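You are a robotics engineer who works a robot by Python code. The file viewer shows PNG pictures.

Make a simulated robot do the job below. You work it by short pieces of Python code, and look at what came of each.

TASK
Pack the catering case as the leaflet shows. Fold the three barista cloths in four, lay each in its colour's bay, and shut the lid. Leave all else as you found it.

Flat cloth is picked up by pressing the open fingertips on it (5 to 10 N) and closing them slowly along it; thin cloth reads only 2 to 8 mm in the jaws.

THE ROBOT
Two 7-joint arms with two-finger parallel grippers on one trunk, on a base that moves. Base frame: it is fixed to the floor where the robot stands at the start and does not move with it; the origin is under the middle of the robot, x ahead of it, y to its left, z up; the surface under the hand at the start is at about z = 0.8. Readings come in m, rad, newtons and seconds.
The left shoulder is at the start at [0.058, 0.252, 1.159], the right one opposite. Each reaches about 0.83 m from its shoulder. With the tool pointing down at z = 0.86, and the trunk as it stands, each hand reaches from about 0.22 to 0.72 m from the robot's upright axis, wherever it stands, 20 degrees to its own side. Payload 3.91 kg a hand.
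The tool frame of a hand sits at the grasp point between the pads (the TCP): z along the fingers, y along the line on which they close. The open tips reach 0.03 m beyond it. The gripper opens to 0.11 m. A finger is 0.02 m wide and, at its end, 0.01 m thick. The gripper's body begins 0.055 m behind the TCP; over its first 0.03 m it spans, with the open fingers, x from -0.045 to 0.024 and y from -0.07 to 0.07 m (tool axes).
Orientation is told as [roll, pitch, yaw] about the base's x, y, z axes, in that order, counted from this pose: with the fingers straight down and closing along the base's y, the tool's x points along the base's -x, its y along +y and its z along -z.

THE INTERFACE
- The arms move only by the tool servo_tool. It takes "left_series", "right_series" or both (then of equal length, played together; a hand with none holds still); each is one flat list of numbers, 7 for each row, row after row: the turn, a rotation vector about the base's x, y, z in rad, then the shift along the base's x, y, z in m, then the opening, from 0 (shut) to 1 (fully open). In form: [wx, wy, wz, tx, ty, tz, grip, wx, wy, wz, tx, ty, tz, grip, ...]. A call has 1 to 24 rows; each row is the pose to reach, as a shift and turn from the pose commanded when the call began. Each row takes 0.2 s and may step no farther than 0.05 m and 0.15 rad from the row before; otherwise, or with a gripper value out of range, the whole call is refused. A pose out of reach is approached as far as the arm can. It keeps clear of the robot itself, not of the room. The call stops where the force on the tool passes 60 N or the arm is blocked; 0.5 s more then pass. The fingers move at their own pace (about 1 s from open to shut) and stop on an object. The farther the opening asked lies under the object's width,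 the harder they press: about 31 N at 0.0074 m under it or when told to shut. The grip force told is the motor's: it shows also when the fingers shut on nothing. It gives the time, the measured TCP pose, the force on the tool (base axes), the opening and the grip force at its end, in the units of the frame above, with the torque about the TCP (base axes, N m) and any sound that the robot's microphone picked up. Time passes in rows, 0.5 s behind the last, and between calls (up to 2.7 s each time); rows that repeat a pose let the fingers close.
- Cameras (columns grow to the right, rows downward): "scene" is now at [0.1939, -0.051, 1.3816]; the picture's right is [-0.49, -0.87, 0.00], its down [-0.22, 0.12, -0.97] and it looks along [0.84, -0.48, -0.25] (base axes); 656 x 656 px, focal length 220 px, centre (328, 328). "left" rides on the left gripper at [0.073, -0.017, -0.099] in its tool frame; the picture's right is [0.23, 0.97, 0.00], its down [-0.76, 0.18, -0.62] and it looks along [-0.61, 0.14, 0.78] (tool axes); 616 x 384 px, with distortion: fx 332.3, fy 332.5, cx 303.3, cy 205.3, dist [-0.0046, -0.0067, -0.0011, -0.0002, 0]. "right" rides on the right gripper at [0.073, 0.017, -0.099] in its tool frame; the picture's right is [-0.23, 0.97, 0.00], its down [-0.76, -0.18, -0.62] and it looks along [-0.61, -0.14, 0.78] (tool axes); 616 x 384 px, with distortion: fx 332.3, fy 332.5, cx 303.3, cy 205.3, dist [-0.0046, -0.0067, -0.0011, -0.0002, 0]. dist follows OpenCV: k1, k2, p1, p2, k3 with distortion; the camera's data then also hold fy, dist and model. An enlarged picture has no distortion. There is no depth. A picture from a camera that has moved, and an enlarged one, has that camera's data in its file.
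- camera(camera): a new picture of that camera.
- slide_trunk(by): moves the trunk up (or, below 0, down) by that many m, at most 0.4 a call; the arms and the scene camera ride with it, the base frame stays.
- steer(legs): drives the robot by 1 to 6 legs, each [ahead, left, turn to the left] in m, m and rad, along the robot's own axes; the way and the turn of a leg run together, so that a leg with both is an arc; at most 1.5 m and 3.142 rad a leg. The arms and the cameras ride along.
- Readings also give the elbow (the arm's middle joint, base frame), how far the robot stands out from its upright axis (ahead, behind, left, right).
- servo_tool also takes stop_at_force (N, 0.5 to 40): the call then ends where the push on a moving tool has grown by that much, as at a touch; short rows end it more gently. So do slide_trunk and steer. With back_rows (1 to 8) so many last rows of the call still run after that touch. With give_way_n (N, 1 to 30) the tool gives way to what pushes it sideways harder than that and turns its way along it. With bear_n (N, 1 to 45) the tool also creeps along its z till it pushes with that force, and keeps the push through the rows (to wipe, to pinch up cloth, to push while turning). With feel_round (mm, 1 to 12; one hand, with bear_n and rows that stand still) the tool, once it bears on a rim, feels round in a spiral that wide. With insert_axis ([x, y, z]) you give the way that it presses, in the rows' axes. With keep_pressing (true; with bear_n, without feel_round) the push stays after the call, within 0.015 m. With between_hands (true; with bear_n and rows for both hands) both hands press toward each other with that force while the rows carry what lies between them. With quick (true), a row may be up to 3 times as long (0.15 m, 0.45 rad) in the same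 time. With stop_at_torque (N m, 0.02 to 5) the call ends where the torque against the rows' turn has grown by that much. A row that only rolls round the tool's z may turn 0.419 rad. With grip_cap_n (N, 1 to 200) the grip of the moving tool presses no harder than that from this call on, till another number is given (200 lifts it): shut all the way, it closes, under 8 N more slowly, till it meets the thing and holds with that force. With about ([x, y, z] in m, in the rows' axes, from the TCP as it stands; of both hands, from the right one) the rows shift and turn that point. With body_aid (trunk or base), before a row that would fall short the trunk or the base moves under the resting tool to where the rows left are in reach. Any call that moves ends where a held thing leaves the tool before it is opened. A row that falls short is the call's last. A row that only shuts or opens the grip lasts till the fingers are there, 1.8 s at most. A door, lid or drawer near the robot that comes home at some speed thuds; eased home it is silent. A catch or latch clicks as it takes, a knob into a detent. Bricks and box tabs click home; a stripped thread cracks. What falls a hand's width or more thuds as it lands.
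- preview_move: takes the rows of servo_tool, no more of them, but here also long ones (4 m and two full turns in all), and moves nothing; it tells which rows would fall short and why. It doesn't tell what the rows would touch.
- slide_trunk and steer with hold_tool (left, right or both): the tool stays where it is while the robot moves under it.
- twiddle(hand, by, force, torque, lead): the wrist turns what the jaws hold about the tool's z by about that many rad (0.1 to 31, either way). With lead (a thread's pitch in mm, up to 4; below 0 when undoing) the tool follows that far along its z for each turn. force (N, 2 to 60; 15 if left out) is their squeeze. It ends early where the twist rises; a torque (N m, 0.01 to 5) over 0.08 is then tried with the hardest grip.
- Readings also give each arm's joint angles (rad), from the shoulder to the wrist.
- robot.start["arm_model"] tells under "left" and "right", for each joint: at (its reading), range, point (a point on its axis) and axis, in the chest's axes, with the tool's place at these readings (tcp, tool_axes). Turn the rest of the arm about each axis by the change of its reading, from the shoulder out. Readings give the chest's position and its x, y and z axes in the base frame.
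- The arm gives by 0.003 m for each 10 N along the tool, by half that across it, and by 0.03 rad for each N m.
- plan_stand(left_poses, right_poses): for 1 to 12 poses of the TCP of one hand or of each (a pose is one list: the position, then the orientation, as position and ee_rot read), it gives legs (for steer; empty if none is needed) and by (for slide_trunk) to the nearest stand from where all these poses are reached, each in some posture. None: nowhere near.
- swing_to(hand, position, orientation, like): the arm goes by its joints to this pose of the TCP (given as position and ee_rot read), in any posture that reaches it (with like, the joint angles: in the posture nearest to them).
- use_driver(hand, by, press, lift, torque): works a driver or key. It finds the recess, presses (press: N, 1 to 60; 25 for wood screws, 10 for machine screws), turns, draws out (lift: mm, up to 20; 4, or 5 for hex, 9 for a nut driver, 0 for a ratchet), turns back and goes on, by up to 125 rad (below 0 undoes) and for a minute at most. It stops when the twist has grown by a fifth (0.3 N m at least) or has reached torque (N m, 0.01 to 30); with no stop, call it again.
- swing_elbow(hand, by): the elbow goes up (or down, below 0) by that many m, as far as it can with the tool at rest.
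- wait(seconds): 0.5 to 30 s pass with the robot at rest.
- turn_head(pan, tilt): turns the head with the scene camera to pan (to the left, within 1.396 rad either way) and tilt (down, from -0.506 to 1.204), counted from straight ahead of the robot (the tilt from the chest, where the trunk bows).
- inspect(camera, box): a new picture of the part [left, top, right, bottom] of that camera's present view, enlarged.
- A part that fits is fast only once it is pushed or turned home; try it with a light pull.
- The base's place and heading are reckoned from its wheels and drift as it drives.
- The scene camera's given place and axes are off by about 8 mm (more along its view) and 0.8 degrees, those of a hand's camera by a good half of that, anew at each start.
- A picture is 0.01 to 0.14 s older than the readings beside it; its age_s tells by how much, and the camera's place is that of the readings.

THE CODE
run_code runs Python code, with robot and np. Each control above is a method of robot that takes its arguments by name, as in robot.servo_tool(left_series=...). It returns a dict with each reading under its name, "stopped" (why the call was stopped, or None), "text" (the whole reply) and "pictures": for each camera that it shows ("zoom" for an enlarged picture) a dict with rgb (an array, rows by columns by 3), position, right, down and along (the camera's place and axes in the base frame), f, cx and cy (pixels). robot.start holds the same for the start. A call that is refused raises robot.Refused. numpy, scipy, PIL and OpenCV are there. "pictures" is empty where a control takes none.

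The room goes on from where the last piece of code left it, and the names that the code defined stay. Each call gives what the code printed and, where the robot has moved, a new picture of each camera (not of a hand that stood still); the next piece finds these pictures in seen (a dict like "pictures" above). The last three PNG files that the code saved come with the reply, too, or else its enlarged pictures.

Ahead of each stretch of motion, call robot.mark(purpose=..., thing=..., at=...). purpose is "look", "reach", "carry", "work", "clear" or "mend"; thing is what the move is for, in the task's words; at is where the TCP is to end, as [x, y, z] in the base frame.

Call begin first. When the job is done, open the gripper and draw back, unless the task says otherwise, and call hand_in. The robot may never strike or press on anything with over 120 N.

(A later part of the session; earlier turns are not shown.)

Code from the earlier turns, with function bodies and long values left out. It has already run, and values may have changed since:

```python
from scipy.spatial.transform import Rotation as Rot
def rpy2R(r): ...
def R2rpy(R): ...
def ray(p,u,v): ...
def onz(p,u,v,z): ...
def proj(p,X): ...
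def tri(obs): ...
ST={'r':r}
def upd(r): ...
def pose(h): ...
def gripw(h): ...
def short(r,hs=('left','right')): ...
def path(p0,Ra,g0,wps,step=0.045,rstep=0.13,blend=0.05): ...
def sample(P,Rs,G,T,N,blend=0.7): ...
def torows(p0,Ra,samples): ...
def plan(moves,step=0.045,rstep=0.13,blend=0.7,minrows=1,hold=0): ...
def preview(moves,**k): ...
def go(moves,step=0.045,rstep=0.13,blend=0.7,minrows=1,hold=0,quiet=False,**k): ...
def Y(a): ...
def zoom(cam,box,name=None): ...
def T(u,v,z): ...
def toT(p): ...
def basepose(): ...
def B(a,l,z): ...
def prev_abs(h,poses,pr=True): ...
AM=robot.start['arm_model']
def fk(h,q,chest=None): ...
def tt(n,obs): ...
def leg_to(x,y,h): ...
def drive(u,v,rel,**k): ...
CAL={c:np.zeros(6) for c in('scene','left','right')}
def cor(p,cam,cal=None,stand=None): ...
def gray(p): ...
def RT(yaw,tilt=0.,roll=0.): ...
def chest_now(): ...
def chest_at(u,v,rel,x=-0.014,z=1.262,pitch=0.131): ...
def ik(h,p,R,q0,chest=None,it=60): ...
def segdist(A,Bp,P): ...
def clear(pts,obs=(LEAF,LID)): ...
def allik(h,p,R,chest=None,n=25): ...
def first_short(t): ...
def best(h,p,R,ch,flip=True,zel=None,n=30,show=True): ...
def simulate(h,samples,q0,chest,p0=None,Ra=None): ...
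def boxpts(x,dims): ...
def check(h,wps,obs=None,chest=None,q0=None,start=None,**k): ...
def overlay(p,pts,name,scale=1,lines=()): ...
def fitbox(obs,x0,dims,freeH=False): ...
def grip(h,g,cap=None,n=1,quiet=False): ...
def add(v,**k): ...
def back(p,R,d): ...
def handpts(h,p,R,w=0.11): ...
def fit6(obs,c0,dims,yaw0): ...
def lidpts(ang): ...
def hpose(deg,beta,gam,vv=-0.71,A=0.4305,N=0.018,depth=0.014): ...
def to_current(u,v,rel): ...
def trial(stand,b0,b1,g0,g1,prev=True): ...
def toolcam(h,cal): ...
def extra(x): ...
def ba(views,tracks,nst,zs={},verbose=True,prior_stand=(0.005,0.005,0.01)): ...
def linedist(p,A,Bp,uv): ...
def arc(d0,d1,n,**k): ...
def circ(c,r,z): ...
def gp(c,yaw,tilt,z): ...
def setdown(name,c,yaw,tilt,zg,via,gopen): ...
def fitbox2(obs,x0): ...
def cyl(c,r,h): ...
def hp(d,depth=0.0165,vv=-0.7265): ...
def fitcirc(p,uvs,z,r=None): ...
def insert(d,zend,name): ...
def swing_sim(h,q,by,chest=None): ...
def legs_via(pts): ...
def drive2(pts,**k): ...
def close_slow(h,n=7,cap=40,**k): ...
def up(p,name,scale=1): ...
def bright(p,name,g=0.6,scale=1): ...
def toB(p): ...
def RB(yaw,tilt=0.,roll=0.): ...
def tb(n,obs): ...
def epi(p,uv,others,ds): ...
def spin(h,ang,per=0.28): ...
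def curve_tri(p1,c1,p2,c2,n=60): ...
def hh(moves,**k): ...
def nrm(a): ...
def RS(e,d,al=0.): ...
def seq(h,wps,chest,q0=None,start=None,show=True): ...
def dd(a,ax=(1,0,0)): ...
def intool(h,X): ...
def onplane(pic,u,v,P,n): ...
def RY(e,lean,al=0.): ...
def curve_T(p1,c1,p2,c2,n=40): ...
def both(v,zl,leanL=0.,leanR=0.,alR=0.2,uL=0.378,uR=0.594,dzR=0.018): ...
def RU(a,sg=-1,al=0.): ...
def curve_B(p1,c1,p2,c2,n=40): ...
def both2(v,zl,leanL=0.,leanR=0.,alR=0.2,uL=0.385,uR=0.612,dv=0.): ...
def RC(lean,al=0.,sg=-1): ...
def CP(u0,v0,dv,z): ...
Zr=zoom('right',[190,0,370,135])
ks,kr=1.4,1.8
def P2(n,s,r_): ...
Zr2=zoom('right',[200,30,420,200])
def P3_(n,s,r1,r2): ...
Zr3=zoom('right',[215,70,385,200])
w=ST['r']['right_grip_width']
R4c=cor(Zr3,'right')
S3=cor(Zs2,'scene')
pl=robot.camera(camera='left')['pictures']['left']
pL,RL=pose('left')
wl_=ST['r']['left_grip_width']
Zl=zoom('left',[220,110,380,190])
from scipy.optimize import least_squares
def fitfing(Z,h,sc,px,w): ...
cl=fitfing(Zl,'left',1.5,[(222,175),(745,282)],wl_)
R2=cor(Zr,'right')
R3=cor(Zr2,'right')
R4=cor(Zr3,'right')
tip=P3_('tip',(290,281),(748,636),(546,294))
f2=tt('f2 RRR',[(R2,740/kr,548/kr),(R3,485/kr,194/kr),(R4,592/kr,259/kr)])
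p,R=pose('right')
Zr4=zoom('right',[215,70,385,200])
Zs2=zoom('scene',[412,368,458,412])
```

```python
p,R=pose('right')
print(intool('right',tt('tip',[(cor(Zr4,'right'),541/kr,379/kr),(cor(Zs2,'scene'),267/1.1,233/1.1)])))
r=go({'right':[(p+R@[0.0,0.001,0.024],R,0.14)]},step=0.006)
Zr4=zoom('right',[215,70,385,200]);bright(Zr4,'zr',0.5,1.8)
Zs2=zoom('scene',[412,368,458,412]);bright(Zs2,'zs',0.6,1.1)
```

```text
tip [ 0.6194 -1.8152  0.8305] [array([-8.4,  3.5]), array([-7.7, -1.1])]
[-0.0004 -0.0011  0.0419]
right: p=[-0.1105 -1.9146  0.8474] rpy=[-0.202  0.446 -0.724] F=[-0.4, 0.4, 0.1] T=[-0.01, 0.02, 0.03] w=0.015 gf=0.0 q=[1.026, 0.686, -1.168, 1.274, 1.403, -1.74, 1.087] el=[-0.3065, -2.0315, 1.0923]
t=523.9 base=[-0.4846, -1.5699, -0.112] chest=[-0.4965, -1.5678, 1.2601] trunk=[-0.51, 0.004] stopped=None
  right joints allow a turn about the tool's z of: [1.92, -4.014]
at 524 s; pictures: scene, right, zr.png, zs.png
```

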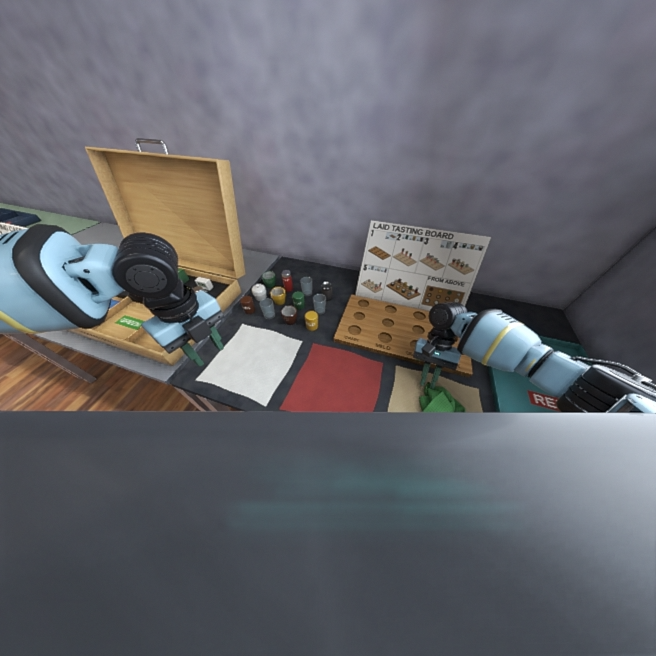

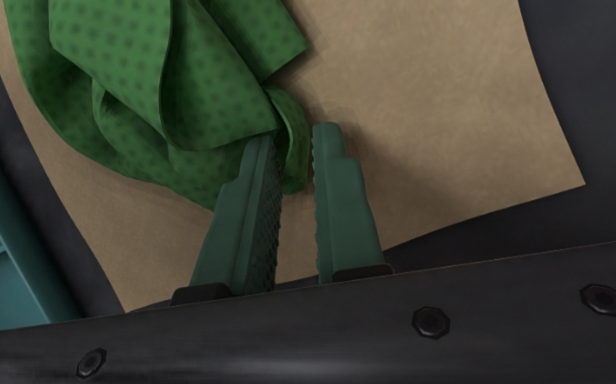

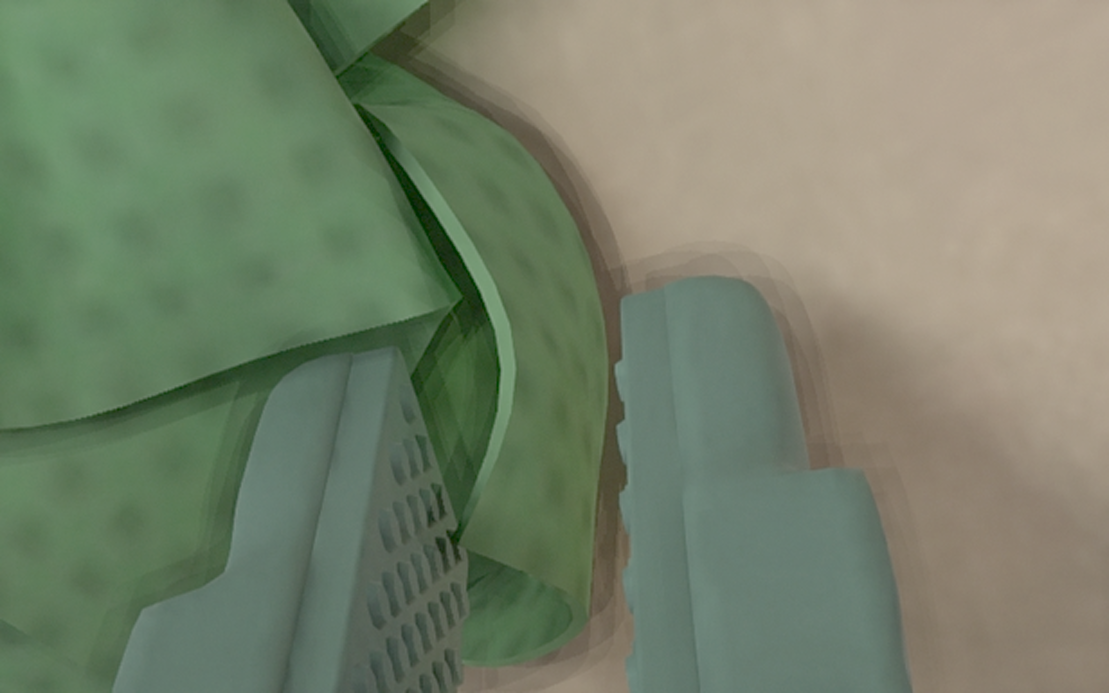

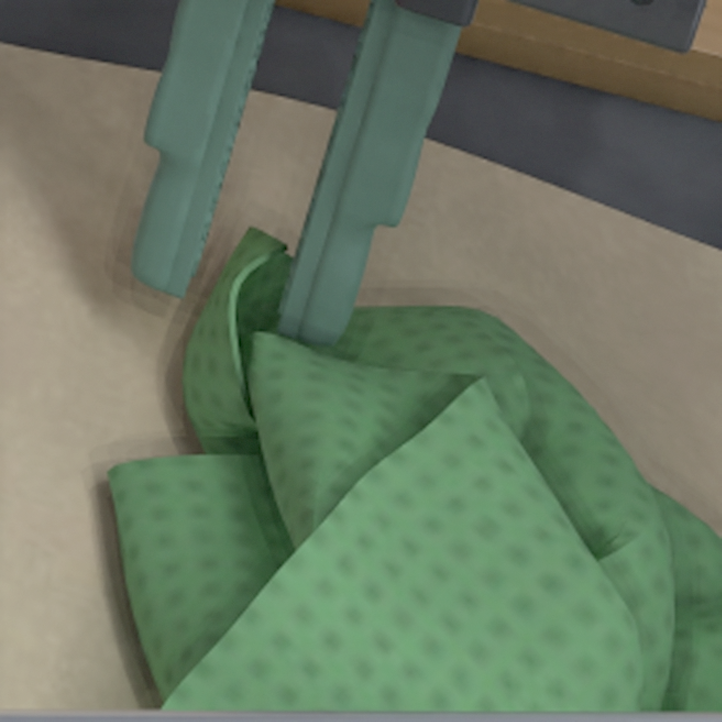

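```python
import inspect as _i
from PIL import Image
ps=robot.camera(camera='scene')['pictures']['scene']
pr=robot.camera(camera='right')['pictures']['right']
Image.fromarray(ps['rgb']).save('s.png'); Image.fromarray(pr['rgb']).resize((1232,768),Image.LANCZOS).save('r.png')
```

```text
at 524 s; pictures: s.png, r.png
```

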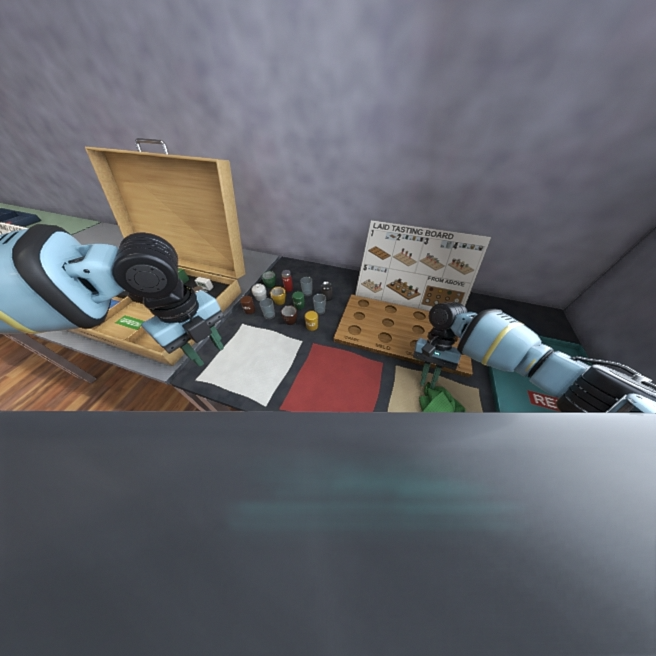

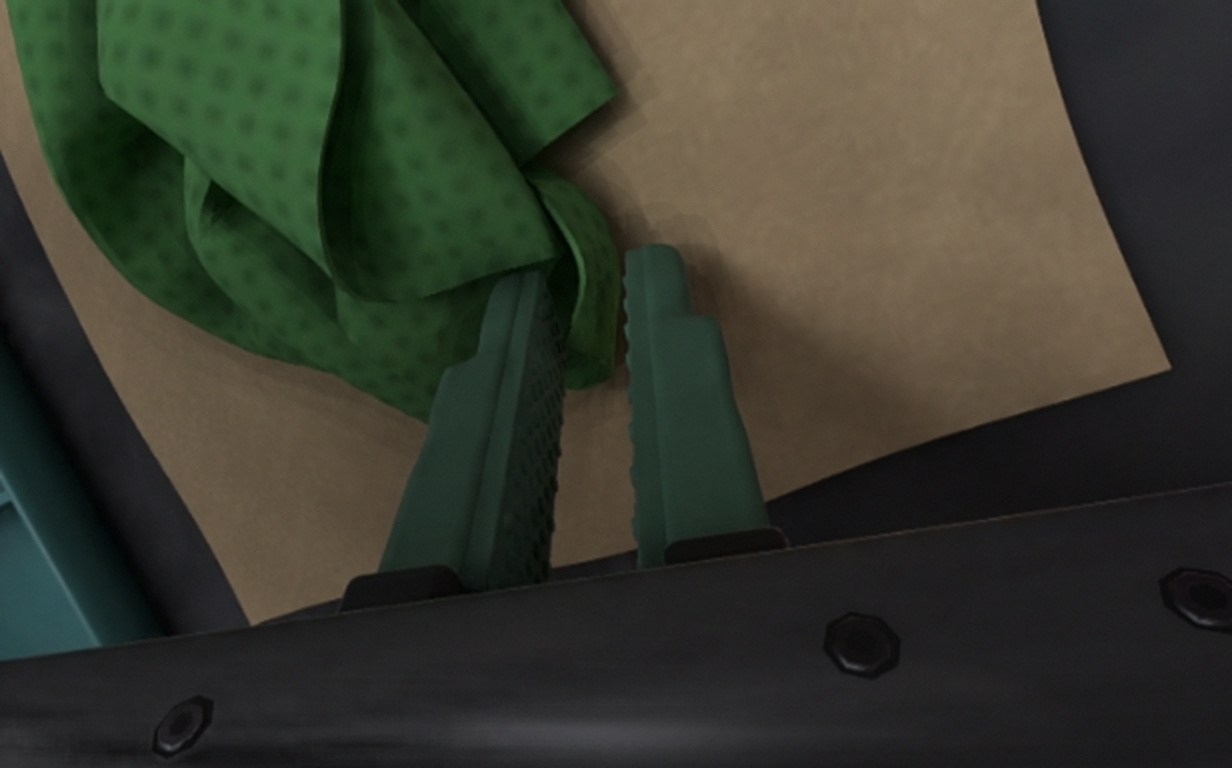

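```python
z=zoom('right',[220,60,370,210]);bright(z,'z1',0.6)
z2=zoom('scene',[395,340,495,420]);bright(z2,'z2',0.7)
print(pose('right'), toT(pose('right')[0]))
```

```text
(array([-0.1105, -1.9146,  0.8474]), array([[-0.6759,  0.5841, -0.4495],
       [ 0.5976,  0.7913,  0.1296],
       [ 0.4314, -0.181 , -0.8838]])) [ 0.6275 -1.8122  0.8474]
at 524 s; pictures: z1.png, z2.png
```

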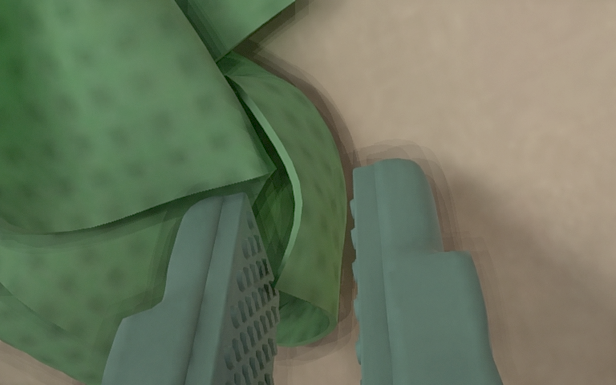

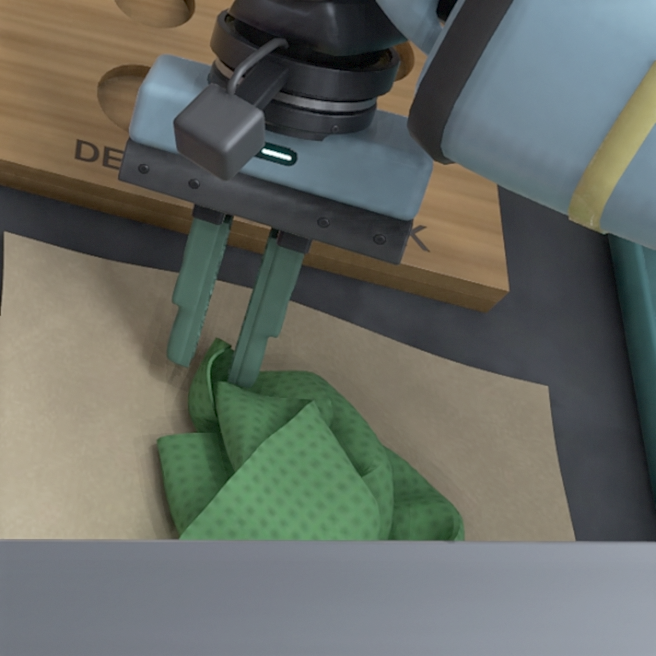

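```python
p,R=pose('right')
p1=p+0.005*R[:,2]
robot.mark(purpose='reach',thing='green barista cloth',at=list(map(float,p1)))
r=go({'right':[(p1,R,0.14)]},step=0.004,quiet=True)
r=grip('right',0,cap=40)
z=zoom('right',[220,60,370,210]);bright(z,'z1',0.6)
z2=zoom('scene',[395,340,495,420]);bright(z2,'z2',0.7)
```

```text
right: p=[-0.1119 -1.9123  0.8428] rpy=[-0.198  0.446 -0.723] F=[0.9, -0.4, 0.2] T=[-0.02, 0.01, 0.0] w=0.0019 gf=30.7 q=[1.018, 0.688, -1.168, 1.278, 1.4, -1.731, 1.087] el=[-0.3088, -2.0314, 1.0887]
t=525.2 base=[-0.4846, -1.5699, -0.112] chest=[-0.4964, -1.5678, 1.2601] trunk=[-0.51, 0.004] stopped=None
  right joints allow a turn about the tool's z of: [1.92, -4.014]
at 525 s; pictures: scene, right, z1.png, z2.png
```

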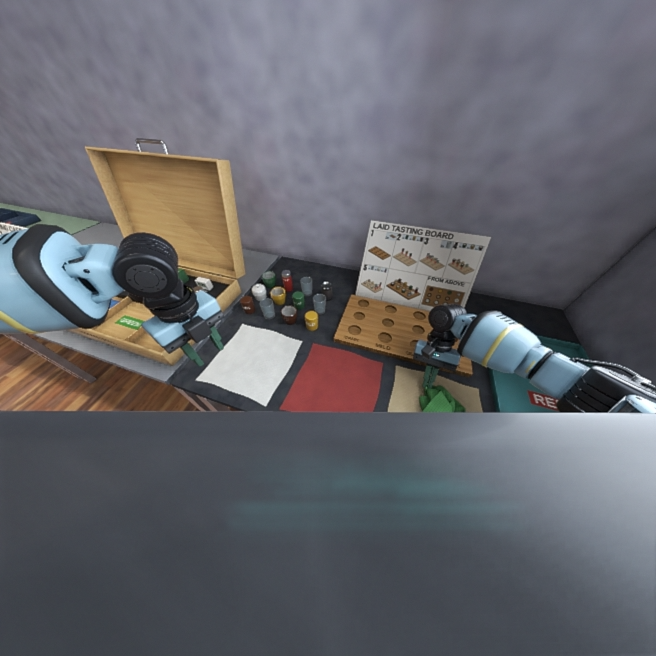

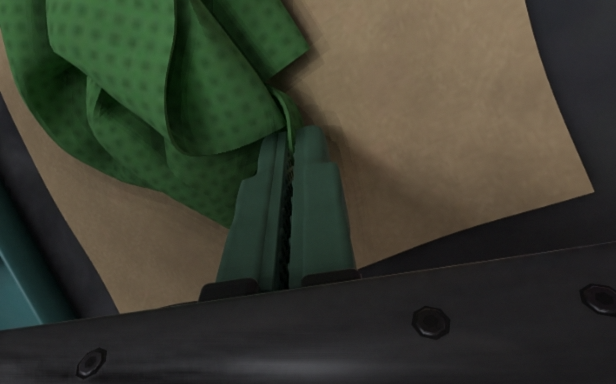

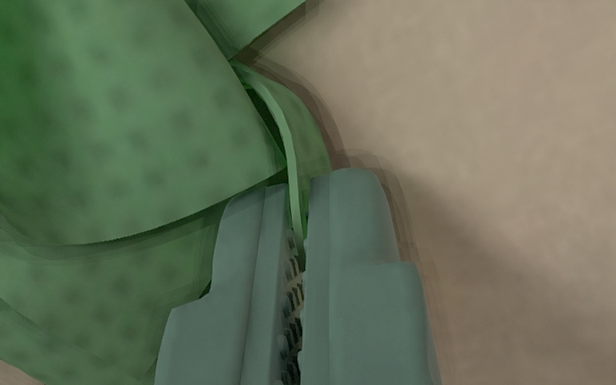

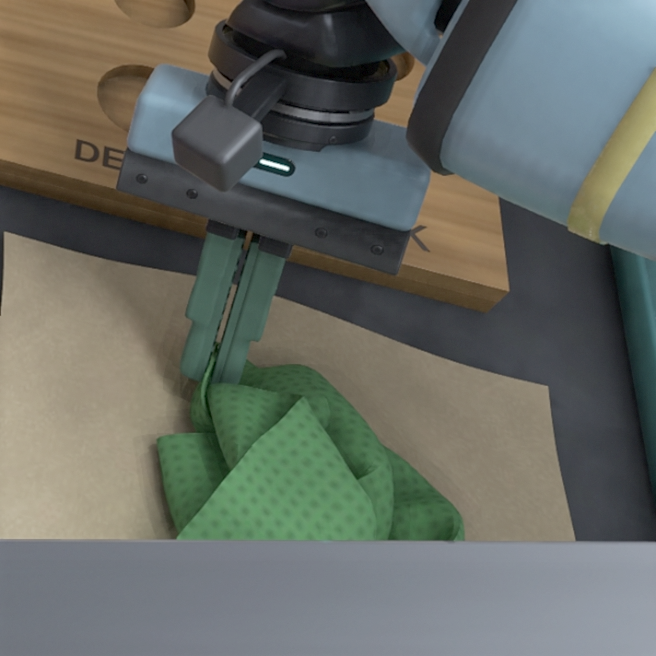

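```python
p,R=pose('right')
W=[(T(0.60,-1.80,0.92),R,0),(T(0.56,-1.76,1.08),RT(0.0,-0.15,0.05),0),(T(0.54,-1.60,1.215),RT(0.7,0.0),0)]
seq('right',W,chest_now())
pl,Rl=pose('left');print(toT(pl))
a,ra=handpts('left',pl,Rl,0.04);b,rb=handpts('right',W[-1][0],W[-1][1],0)
print((np.linalg.norm(a[:,None]-b[None],axis=2)-ra[:,None]-rb[None]).min())
print(toB(W[-1][0]))
```

```text
r [ 0.6  -1.8   0.92] err 0.000 mg 0.16 [ 1.06  0.78 -1.11  1.55  1.5  -1.85  1.28] el [ 0.49 -2.02  1.11] wr [ 0.69 -1.79  1.09]
   r [ 0.56 -1.76  1.08] err 0.000 mg 0.11 [ 1.24  0.87 -0.95  2.08  1.58 -1.9   1.42] el [ 0.5  -2.05  1.17] wr [ 0.59 -1.77  1.27]
   r [ 0.54  -1.6    1.215] err 0.000 mg 0.01 [ 1.73  0.37 -1.14  1.81  1.7  -1.99  1.05] el [ 0.56 -1.88  1.28] wr [ 0.54 -1.6   1.41]
[ 0.4298 -1.2934  1.0591]
0.21091794823689416
[ 0.3846 -0.0726  1.215 ]
at 525 s; pictures: none, as the robot has not moved
```

```python
W=[(T(0.60,-1.80,0.92),R,0),(T(0.56,-1.76,1.08),RT(0.1,-0.1,0.1),0),(T(0.56,-1.60,1.20),RT(0.9,0.22),0)]
seq('right',W,chest_now())
robot.mark(purpose='carry',thing='green barista cloth',at=list(map(float,W[-1][0])))
r=go({'right':W},step=0.035)
z2=zoom('scene',[280,200,480,400]);bright(z2,'z2',0.7)
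```

```text
r [ 0.6  -1.8   0.92] err 0.000 mg 0.16 [ 1.06  0.78 -1.11  1.55  1.5  -1.85  1.28] el [ 0.49 -2.02  1.11] wr [ 0.69 -1.79  1.09]
   r [ 0.56 -1.76  1.08] err 0.000 mg 0.16 [ 1.22  0.9  -0.94  2.11  1.56 -1.85  1.31] el [ 0.49 -2.06  1.17] wr [ 0.58 -1.78  1.27]
   r [ 0.56 -1.6   1.2 ] err 0.000 mg 0.06 [ 1.58  0.42 -1.    1.94  1.46 -1.94  0.8 ] el [ 0.56 -1.9   1.23] wr [ 0.53 -1.63  1.39]
right: p=[-0.0915 -1.6909  1.2001] rpy=[ 0.002 -0.216  0.504] F=[0.1, -0.1, -0.2] T=[0.02, 0.0, -0.01] w=0.0019 gf=31.2 q=[1.777, 0.503, -1.246, 1.937, 1.595, -1.733, 0.813] el=[-0.2194, -1.9895, 1.2863]
t=528.5 base=[-0.4846, -1.5699, -0.112] chest=[-0.4963, -1.5676, 1.2601] trunk=[-0.51, 0.004] stopped=None
  right joints allow a turn about the tool's z of: [2.094, -3.665]
at 529 s; pictures: scene, right, z2.png
```

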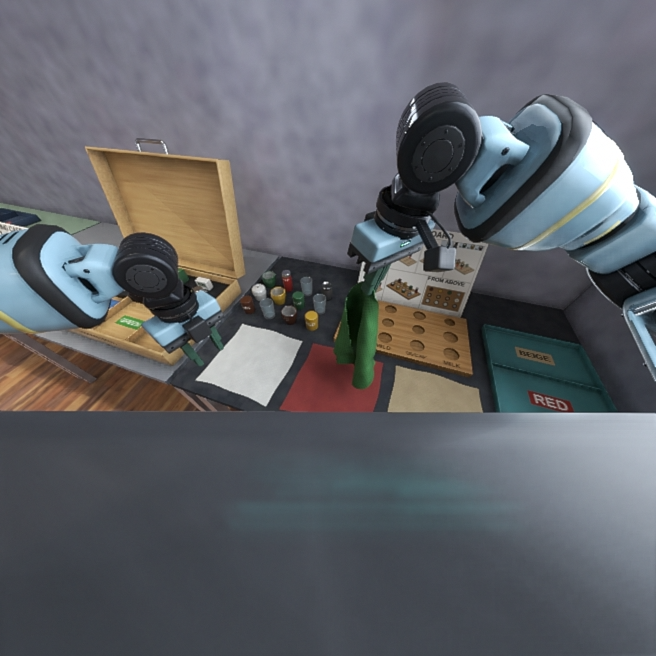

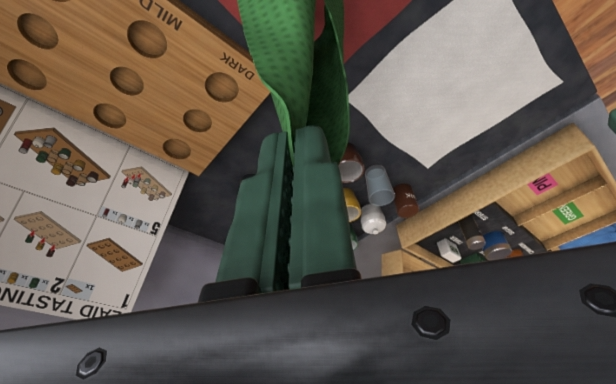

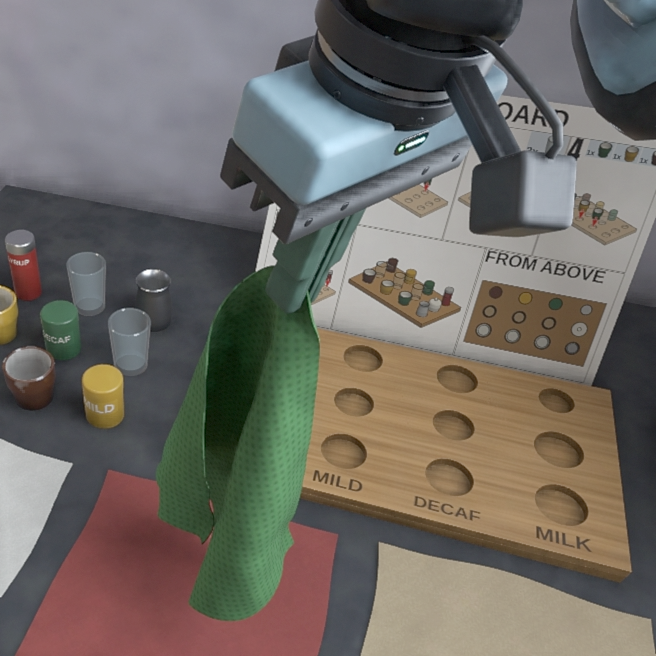

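```python
zs=zoom('scene',[310,270,430,390]);bright(zs,'z1',0.6)
pl_=robot.camera(camera='left')['pictures']['left'];bright(pl_,'l',0.7,2)
zr=zoom('right',[200,0,400,140]);bright(zr,'z3',0.6)
print(zs['rgb'].shape)
```

```text
(656, 656, 3)
at 533 s; pictures: z1.png, l.png, z3.png
```

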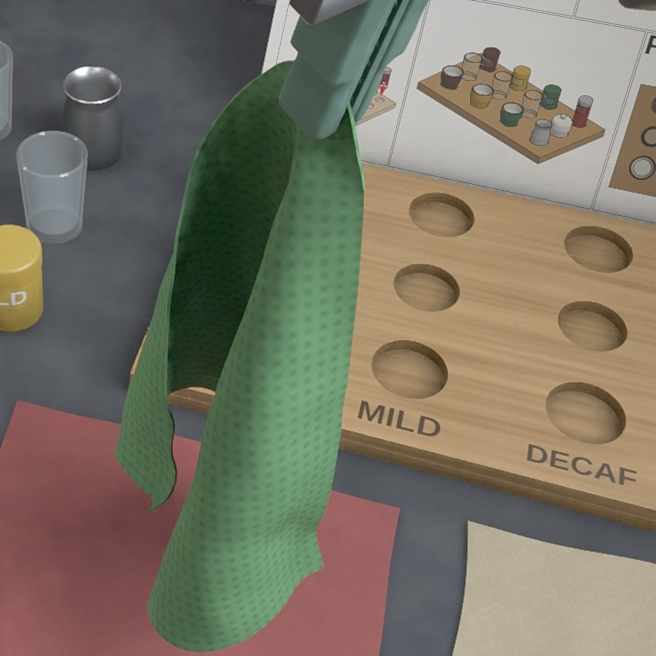

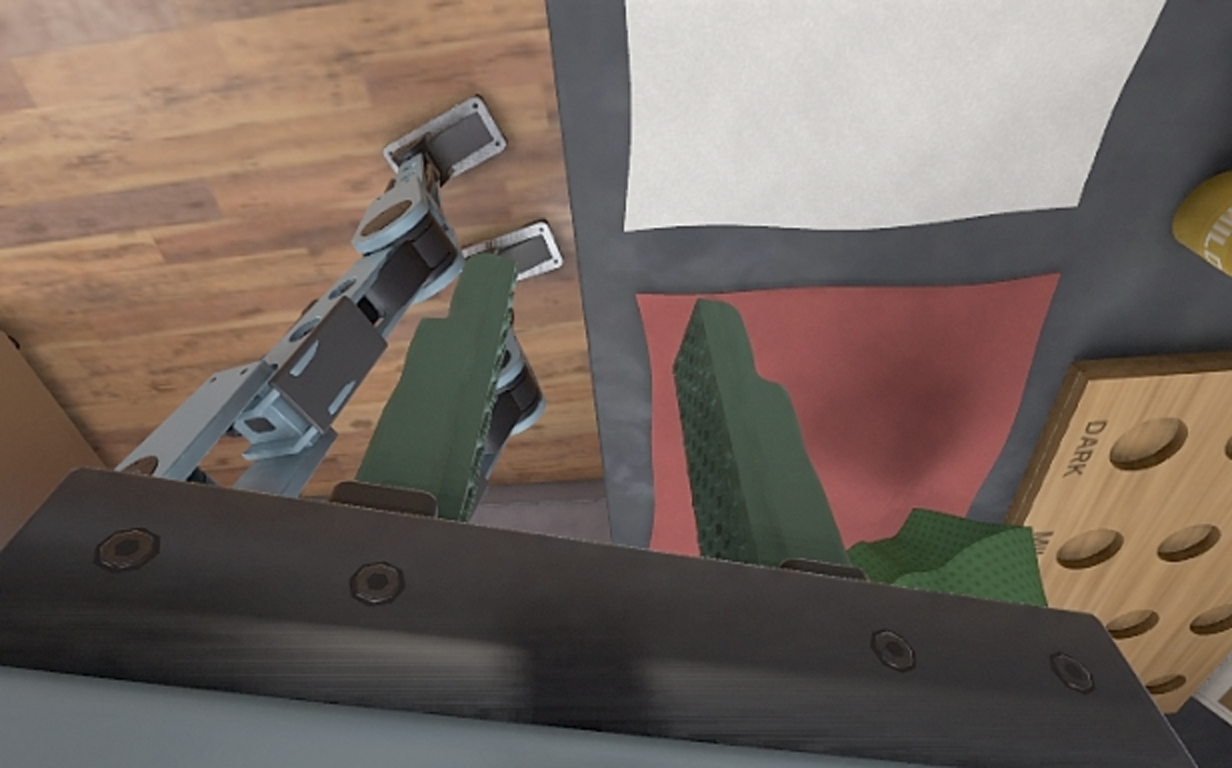

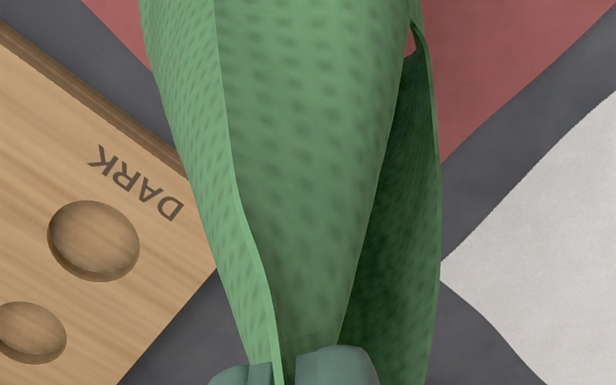

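```python
zl=zoom('left',[400,220,550,320]);bright(zl,'z2',0.6)
ps_=cor(zs,'scene');pl2=cor(zl,'left')
pr_,Rr=pose('right');tipR=pr_+0.025*Rr[:,2];print('tipR',toT(tipR))
for uv in [(153,510),(115,455),(168,385),(320,568),(200,650),(215,392)]:
    print(uv)
    for zz in (0.96,0.92,0.88,0.84):
        X=onz(ps_,*uv,zz);print('  ',toT(X),np.round(proj(pl2,X)),'d=%.3f'%np.linalg.norm(X-tipR))
```

```text
tipR [ 0.5631 -1.5939  1.1757]
(153, 510)
   [ 0.5265 -1.556   0.96  ] [ 99. 410.] d=0.222
   [ 0.5514 -1.5513  0.92  ] [149. 276.] d=0.259
   [ 0.5762 -1.5466  0.88  ] [192. 159.] d=0.300
   [ 0.6011 -1.5418  0.84  ] [230.  56.] d=0.342
(115, 455)
   [ 0.5508 -1.5315  0.96  ] [201. 355.] d=0.225
   [ 0.5777 -1.5246  0.92  ] [254. 213.] d=0.265
   [ 0.6047 -1.5178  0.88  ] [301.  89.] d=0.308
   [ 0.6316 -1.511   0.84  ] [342. -20.] d=0.352
(168, 385)
   [ 0.5982 -1.5454  0.96  ] [373. 373.] d=0.224
   [ 0.6292 -1.5398  0.92  ] [427. 233.] d=0.270
   [ 0.6602 -1.5342  0.88  ] [475. 111.] d=0.317
   [ 0.6912 -1.5285  0.84  ] [517.   4.] d=0.365
(320, 568)
   [ 0.5181 -1.6334  0.96  ] [ 49. 545.] d=0.224
   [ 0.5422 -1.6353  0.92  ] [ 92. 428.] d=0.260
   [ 0.5663 -1.6373  0.88  ] [129. 326.] d=0.299
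   [ 0.5905 -1.6392  0.84  ] [162. 237.] d=0.340
(200, 650)
   [ 0.4661 -1.5915  0.96  ] [-116.  487.] d=0.237
   [ 0.4857 -1.5898  0.92  ] [-72. 363.] d=0.267
   [ 0.5054 -1.5881  0.88  ] [-34. 255.] d=0.301
   [ 0.5251 -1.5865  0.84  ] [ -0. 160.] d=0.338
(215, 392)
   [ 0.6004 -1.5686  0.96  ] [362. 419.] d=0.220
   [ 0.6316 -1.565   0.92  ] [414. 285.] d=0.266
   [ 0.6628 -1.5613  0.88  ] [460. 169.] d=0.314
   [ 0.694  -1.5577  0.84  ] [500.  66.] d=0.362
at 536 s; pictures: z2.png
```

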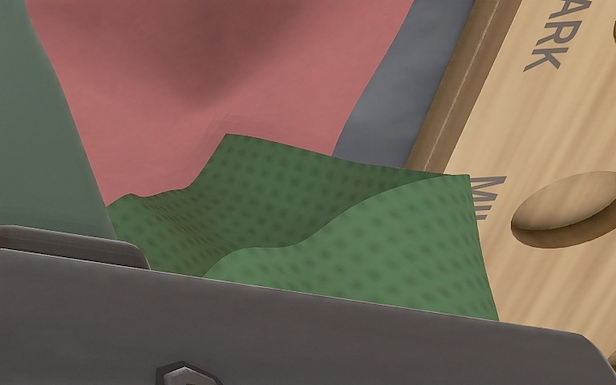

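```python
print(np.array(AM['left']['range']).T)
def RH(az,up=0.,camtop=True,frame='B'):
    """level tool pointing to azimuth az (robot frame), raised by 'up'"""
    f=RB if frame=='B' else RT
    return f(az+np.pi,-np.pi/2-up) if camtop else f(az,np.pi/2+up)
print(np.round(RH(0.112),2))
pl,Rl=pose('left')
for az in (-0.6,-0.9,-1.2):
  for top in (True,False):
    d=np.array([np.cos(az),np.sin(az)])
    c=np.array([0.40,0.03])
    R1=RH(az,0,top)
    pre=B(*(c-0.13*d),1.02);gr=B(*c,1.0);lo=B(*c,0.945)
    print(az,top)
    seq('left',[(pre,R1,0.3),(gr,R1,0.3),(lo,R1,0.1)],chest_now())
```

```text
[[-1.1519 -0.4014 -2.5656  0.0349 -2.8623 -2.0071 -3.002 ]
 [ 2.9671  2.5656  2.5656  2.5133  2.8623  2.0071  3.002 ]]
[[ 0. -0.  1.]
 [-0. -1. -0.]
 [ 1.  0. -0.]]
-0.6 True
   l [ 0.403 -1.456  1.02 ] err 0.055 mg 0.01 [ 0.4   0.97 -1.32  2.46 -1.13 -0.8  -1.54] el [ 0.08 -1.13  1.05] wr [ 0.22 -1.4   1.02]
   l [ 0.527 -1.497  1.   ] err 0.000 mg 0.10 [ 0.63  0.65 -1.28  2.12 -0.88 -0.72 -1.63] el [ 0.17 -1.18  1.01] wr [ 0.35 -1.44  1.  ]
   l [ 0.527 -1.497  0.945] err 0.000 mg 0.45 [ 0.53  0.61 -1.27  1.96 -1.12 -0.64 -1.45] el [ 0.16 -1.2   0.99] wr [ 0.35 -1.44  0.94]
-0.6 False
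   l [ 0.403 -1.456  1.02 ] err 0.009 mg 0.02 [ 0.04  0.86 -0.92  2.46 -1.05 -0.57  1.41] el [ 0.02 -1.16  1.02] wr [ 0.22 -1.4   1.02]
   l [ 0.527 -1.497  1.   ] err 0.000 mg 0.10 [ 0.4   0.56 -1.02  2.12 -0.78 -0.55  1.26] el [ 0.13 -1.22  0.98] wr [ 0.35 -1.44  1.  ]
   l [ 0.527 -1.497  0.945] err 0.000 mg 0.45 [ 0.26  0.49 -0.92  1.96 -1.05 -0.38  1.42] el [ 0.1  -1.25  0.96] wr [ 0.35 -1.44  0.95]
-0.9 True
   l [ 0.421 -1.421  1.02 ] err 0.040 mg 0.01 [ 0.44  1.15 -1.14  2.34 -1.51 -0.35 -0.9 ] el [ 0.07 -1.09  1.11] wr [ 0.27 -1.31  1.02]
   l [ 0.527 -1.497  1.   ] err 0.000 mg 0.21 [ 0.73  0.76 -1.3   2.06 -1.01 -0.34 -1.36] el [ 0.18 -1.15  1.04] wr [ 0.37 -1.39  1.  ]
   l [ 0.527 -1.497  0.945] err 0.000 mg 0.51 [ 0.49  0.66 -1.1   1.9  -1.5  -0.18 -1.03] el [ 0.14 -1.19  1.  ] wr [ 0.37 -1.39  0.95]
-0.9 False
   l [ 0.421 -1.421  1.02 ] err 0.000 mg 0.15 [-0.04  0.93 -0.55  2.34  0.8   0.   -0.18] el [ 0.01 -1.15  1.04] wr [ 0.27 -1.31  1.02]
   l [ 0.527 -1.497  1.   ] err 0.000 mg 0.21 [ 0.27  0.51 -0.71  2.06  0.72 -0.21 -0.24] el [ 0.11 -1.23  0.96] wr [ 0.37 -1.39  1.  ]
   l [ 0.527 -1.497  0.945] err 0.000 mg 0.51 [ 0.32  0.56 -0.86  1.9   0.76 -0.   -0.27] el [ 0.11 -1.22  0.97] wr [ 0.37 -1.39  0.95]
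-1.2 True
   l [ 0.448 -1.394  1.02 ] err 0.012 mg 0.01 [ 0.05  0.77 -0.3   2.1  -1.02  0.64 -1.4 ] el [ 0.03 -1.17  1.01] wr [ 0.33 -1.24  1.02]
   l [ 0.527 -1.497  1.   ] err 0.000 mg 0.43 [ 0.37  0.54 -0.68  1.93 -1.33  0.46 -1.2 ] el [ 0.13 -1.22  0.98] wr [ 0.41 -1.35  1.  ]
   l [ 0.527 -1.497  0.945] err 0.000 mg 0.63 [ 0.28  0.45 -0.61  1.77 -1.21  0.56 -1.47] el [ 0.12 -1.25  0.96] wr [ 0.41 -1.35  0.94]
-1.2 False
   l [ 0.448 -1.394  1.02 ] err 0.000 mg 0.01 [ 0.34  1.07 -0.77  2.1   2.84 -0.4  -1.99] el [ 0.07 -1.1   1.09] wr [ 0.33 -1.24  1.02]
   l [ 0.527 -1.497  1.   ] err 0.000 mg 0.06 [ 0.68  0.74 -1.11  1.93  2.67 -0.18 -1.88] el [ 0.17 -1.15  1.04] wr [ 0.41 -1.35  1.  ]
   l [ 0.527 -1.497  0.945] err 0.000 mg 0.20 [ 0.54  0.66 -1.02  1.77  2.66 -0.31 -1.99] el [ 0.16 -1.18  1.01] wr [ 0.41 -1.35  0.95]
at 536 s; pictures: none, as the robot has not moved
```

```python
robot.mark(purpose='carry',thing='green barista cloth',at=list(map(float,T(0.47,-1.36,1.2))))
r=drive(0.159,-1.629,0.895)
az=-0.53;d=np.array([np.cos(az),np.sin(az)]);c=np.array([0.475,0.0])
WL=[(B(0.35,0.20,1.04),Rot.from_matrix(RH(az)).as_matrix()@np.eye(3),0.3)]
pl,Rl=pose('left')
from scipy.spatial.transform import Slerp
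Rm=Slerp([0,1],Rot.from_matrix([Rl,RH(az)]))(0.6).as_matrix()
WL=[(B(0.37,0.19,1.03),Rm,0.3),(B(*(c-0.14*d),1.0),RH(az),0.3)]
WR=[(B(0.44,-0.05,1.215),RB(0.37,0.22),0)]
seq('left',WL,chest_now());seq('right',WR,chest_now());hh({'left':WL,'right':WR});preview({'left':WL,'right':WR})
```

```text
left: p=[-0.2775 -1.1712  1.0594] rpy=[-0.007 -0.004 -1.701] F=[0.7, 0.0, -0.2] T=[0.01, -0.01, 0.01] w=0.0392 gf=0.0 q=[1.756, 1.023, -1.646, 2.164, 1.574, -1.531, -1.059] el=[-0.5373, -1.0118, 1.2626]
right: p=[-0.083  -1.4435  1.1985] rpy=[-0.001 -0.219  1.12 ] F=[0.1, -0.4, 0.2] T=[0.0, -0.01, -0.06] w=0.0019 gf=30.8 q=[1.778, 0.503, -1.248, 1.941, 1.592, -1.733, 0.815] el=[-0.0125, -1.7585, 1.2862]
t=538.8 base=[-0.4718, -1.5671, 0.5] chest=[-0.4832, -1.5726, 1.2593] trunk=[-0.51, 0.004] stopped=None
leg [0.011 0.001 0.616] dt 10.299999999999955 base uv [ 0.161  -1.6286  0.    ] rel 0.891
   l [ 0.246 -1.221  1.03 ] err 0.018 mg 0.01 [ 1.21  1.01 -1.6   2.5   0.06 -1.36 -1.29] el [-0.12 -1.16  1.16] wr [ 0.14 -1.32  1.13]
   l [ 0.329 -1.309  1.   ] err 0.015 mg 0.01 [ 0.94  0.78 -1.77  2.27 -0.99 -1.1  -1.38] el [-0.08 -1.19  1.07] wr [ 0.15 -1.38  1.  ]
   r [ 0.477 -1.318  1.215] err 0.000 mg 0.25 [ 1.83  0.38 -1.28  1.74  1.55 -1.76  0.99] el [ 0.63 -1.6   1.3 ] wr [ 0.46 -1.36  1.4 ]
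hand-hand gap, pinch distance [(0.216, 0.355), (0.211, 0.349), (0.21, 0.344), (0.213, 0.338), (0.219, 0.332), (0.227, 0.326), (0.231, 0.32), (0.231, 0.314), (0.232, 0.308), (0.232, 0.299), (0.23, 0.286), (0.224, 0.274), (0.216, 0.264), (0.209, 0.255), (0.205, 0.247), (0.204, 0.242)]
16 rows: left hand would fall short: row 7, 8, 9, 10, 11, 12, 13, 14, 15, 16 (row 7: joint 4 at its end (1 is at the shoulder); short by 0.006 m and 0.105 rad; another posture of the arm reaches the last pose; with body_aid the robot looks for a place from which the rows are in reach)
at 540 s; pictures: scene, right, left
```

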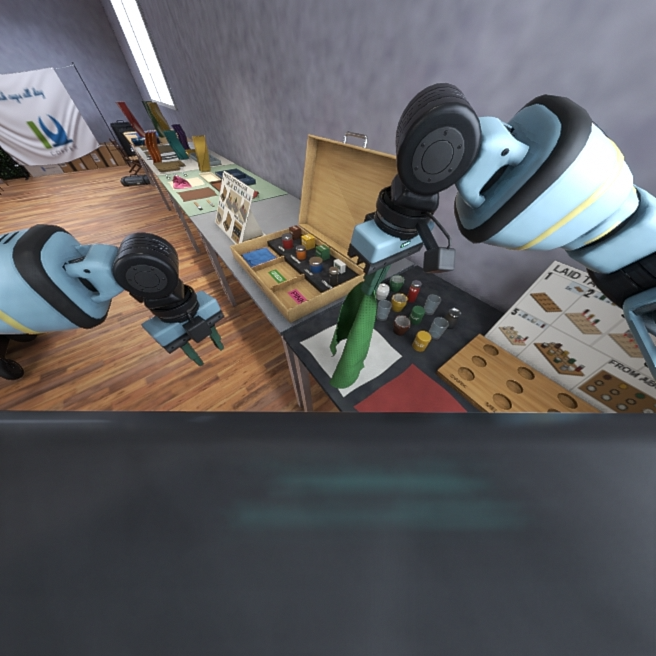

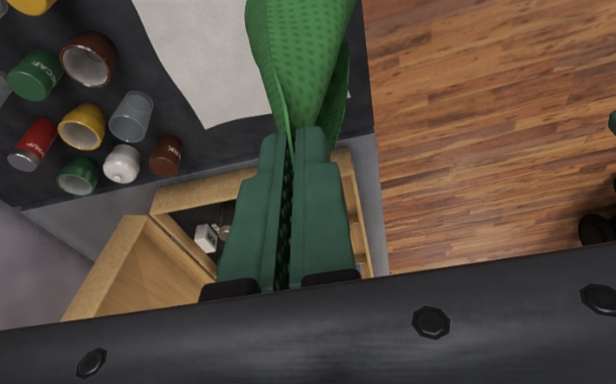

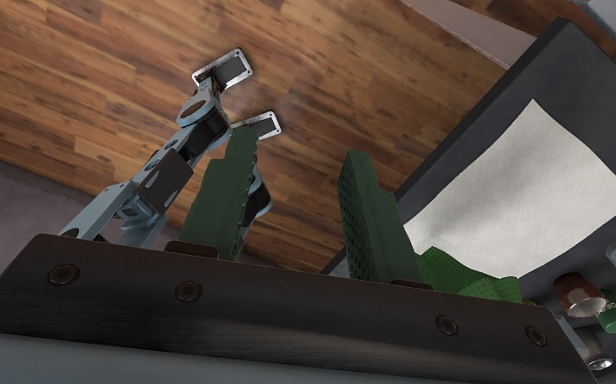

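```python
az=-0.6;d=np.array([np.cos(az),np.sin(az)]);c=np.array([0.49,0.0])
Rm=Slerp([0,1],Rot.from_matrix([Rl,RH(az)]))(0.5).as_matrix()
WL=[(B(0.42,0.22,1.01),Rm,0.3),(B(*(c-0.125*d),0.99),RH(az,-0.1),0.3)]
WR=[(B(0.45,-0.045,1.215),RB(0.30,0.22),0)]
seq('left',WL,chest_now());seq('right',WR,chest_now());hh({'left':WL,'right':WR});preview({'left':WL,'right':WR})
```

```text
l [ 0.254 -1.164  1.01 ] err 0.000 mg 0.14 [ 1.55  1.05 -1.85  2.37  0.34 -1.17 -1.17] el [-0.13 -1.15  1.22] wr [ 0.15 -1.26  1.14]
   l [ 0.349 -1.283  0.99 ] err 0.000 mg 0.12 [ 1.28  0.75 -2.04  2.21 -0.83 -1.08 -1.22] el [-0.04 -1.15  1.14] wr [ 0.17 -1.34  1.01]
   r [ 0.479 -1.307  1.215] err 0.000 mg 0.24 [ 1.84  0.35 -1.29  1.69  1.53 -1.76  1.03] el [ 0.63 -1.59  1.3 ] wr [ 0.46 -1.35  1.4 ]
hand-hand gap, pinch distance [(0.218, 0.358), (0.215, 0.355), (0.215, 0.352), (0.218, 0.349), (0.223, 0.346), (0.232, 0.343), (0.242, 0.341), (0.243, 0.337), (0.237, 0.325), (0.23, 0.31), (0.225, 0.295), (0.224, 0.282), (0.222, 0.269), (0.214, 0.259), (0.209, 0.25), (0.206, 0.243)]
16 rows: every row is in reach
at 543 s; pictures: scene
```

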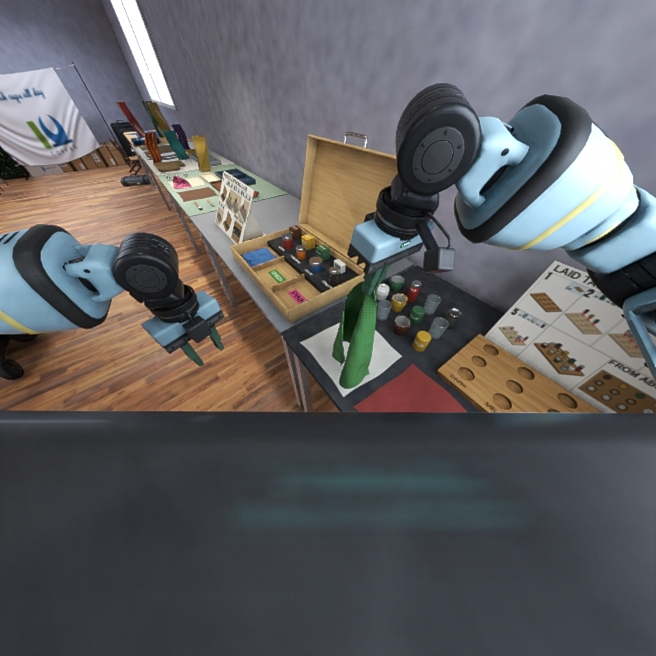

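```python
robot.mark(purpose='reach',thing='green barista cloth',at=list(map(float,WL[-1][0])))
r=go({'left':WL,'right':WR})
```

```text
left: p=[-0.1655 -1.321   0.9893] rpy=[-0.082  1.473  2.962] F=[0.0, 0.0, 0.2] T=[-0.01, 0.03, 0.01] w=0.0335 gf=0.1 q=[1.274, 0.742, -2.033, 2.204, -0.829, -1.084, -1.23] el=[-0.4784, -1.0483, 1.1335]
right: p=[-0.0552 -1.3891  1.217 ] rpy=[-0.005 -0.224  0.805] F=[-0.4, 0.4, -0.7] T=[0.04, 0.0, 0.02] w=0.0019 gf=31.2 q=[1.834, 0.34, -1.29, 1.679, 1.527, -1.77, 1.025] el=[-0.0235, -1.7029, 1.3064]
t=546.8 base=[-0.4717, -1.5671, 0.502] chest=[-0.4832, -1.5724, 1.2596] trunk=[-0.51, 0.004] stopped=None
  left joints allow a turn about the tool's z of: [2.094, -6.283]
  right joints allow a turn about the tool's z of: [1.92, -4.014]
at 547 s; pictures: scene, right, left
```

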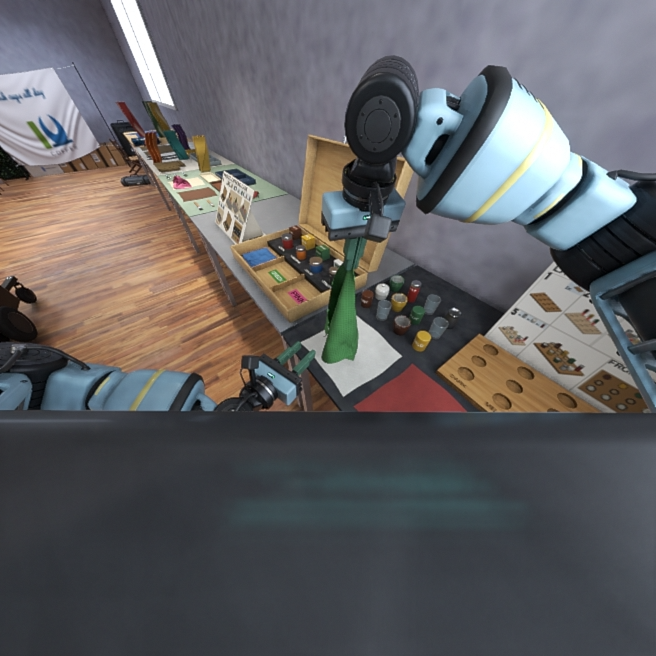

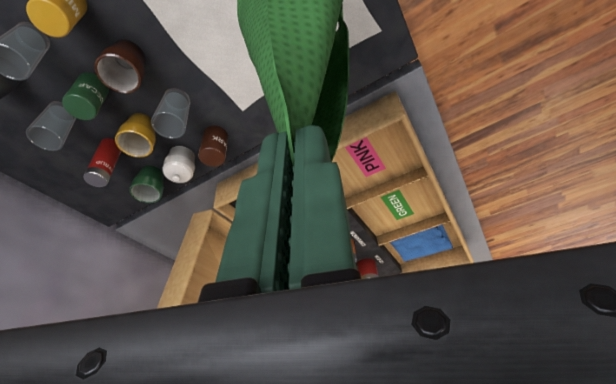

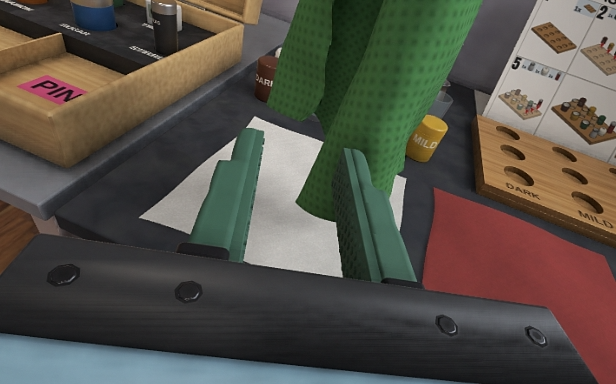

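```python
zs=zoom('scene',[290,250,420,380]);bright(zs,'z1',0.6)
pl_=robot.camera(camera='left')['pictures']['left'];bright(pl_,'l',0.7,2)
```

```text
at 550 s; pictures: z1.png, l.png
```

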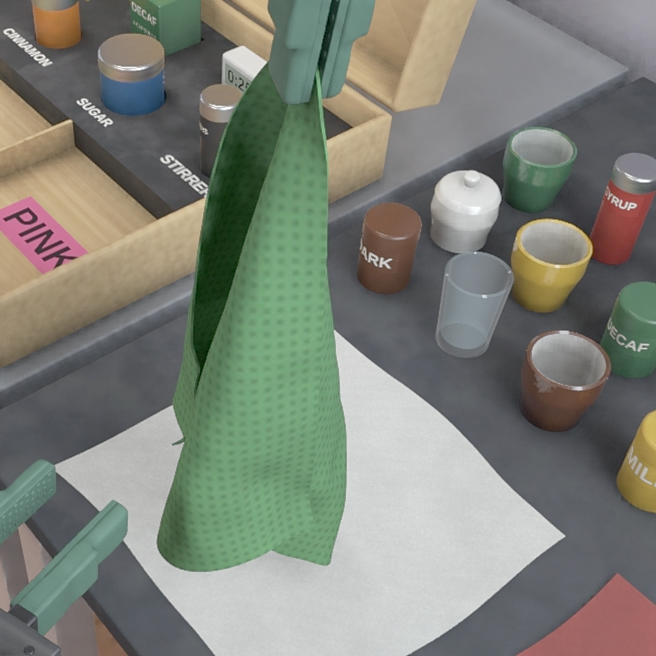

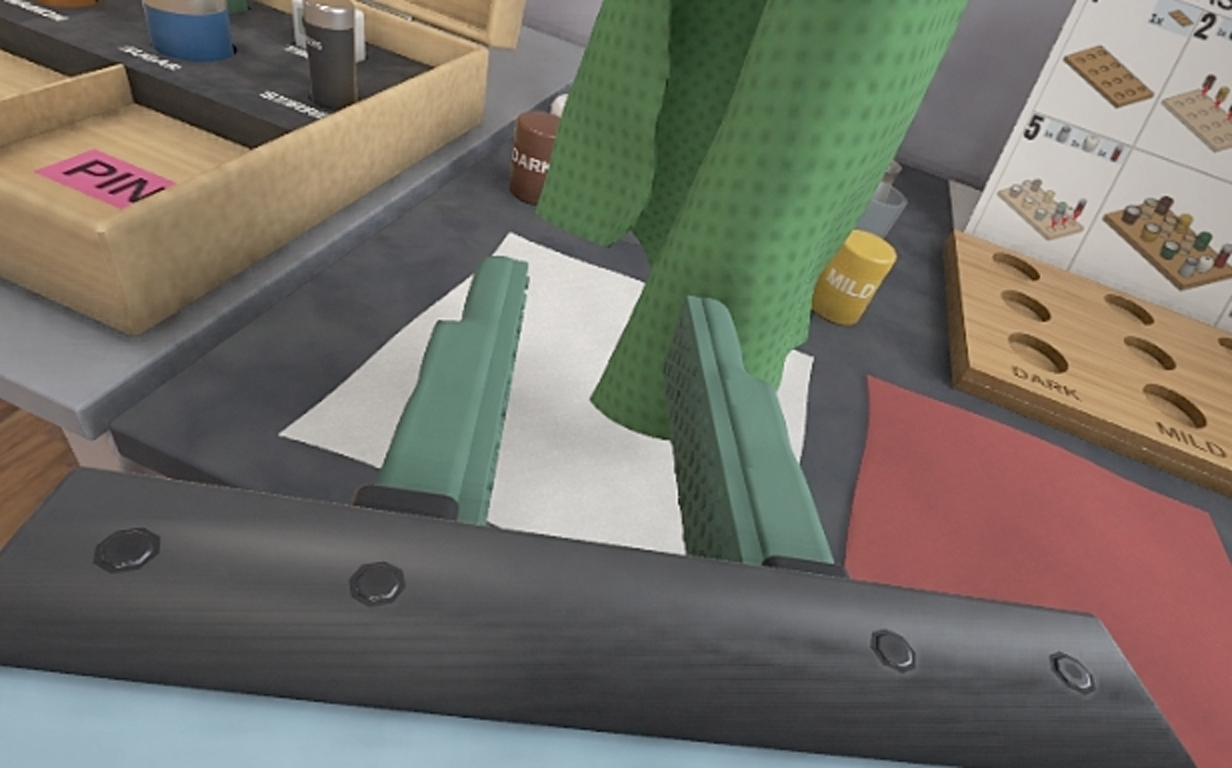

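```python
zs=zoom('scene',[305,290,365,350]);bright(zs,'z1',0.6)
zl=zoom('left',[220,0,420,140]);bright(zl,'z2',0.55,2)
zr=zoom('right',[280,0,400,120]);bright(zr,'z3',0.55,1.5)
print(zl['rgb'].shape,zr['rgb'].shape)
```

```text
(385, 616, 3) (385, 616, 3)
at 550 s; pictures: z1.png, z2.png, z3.png
```

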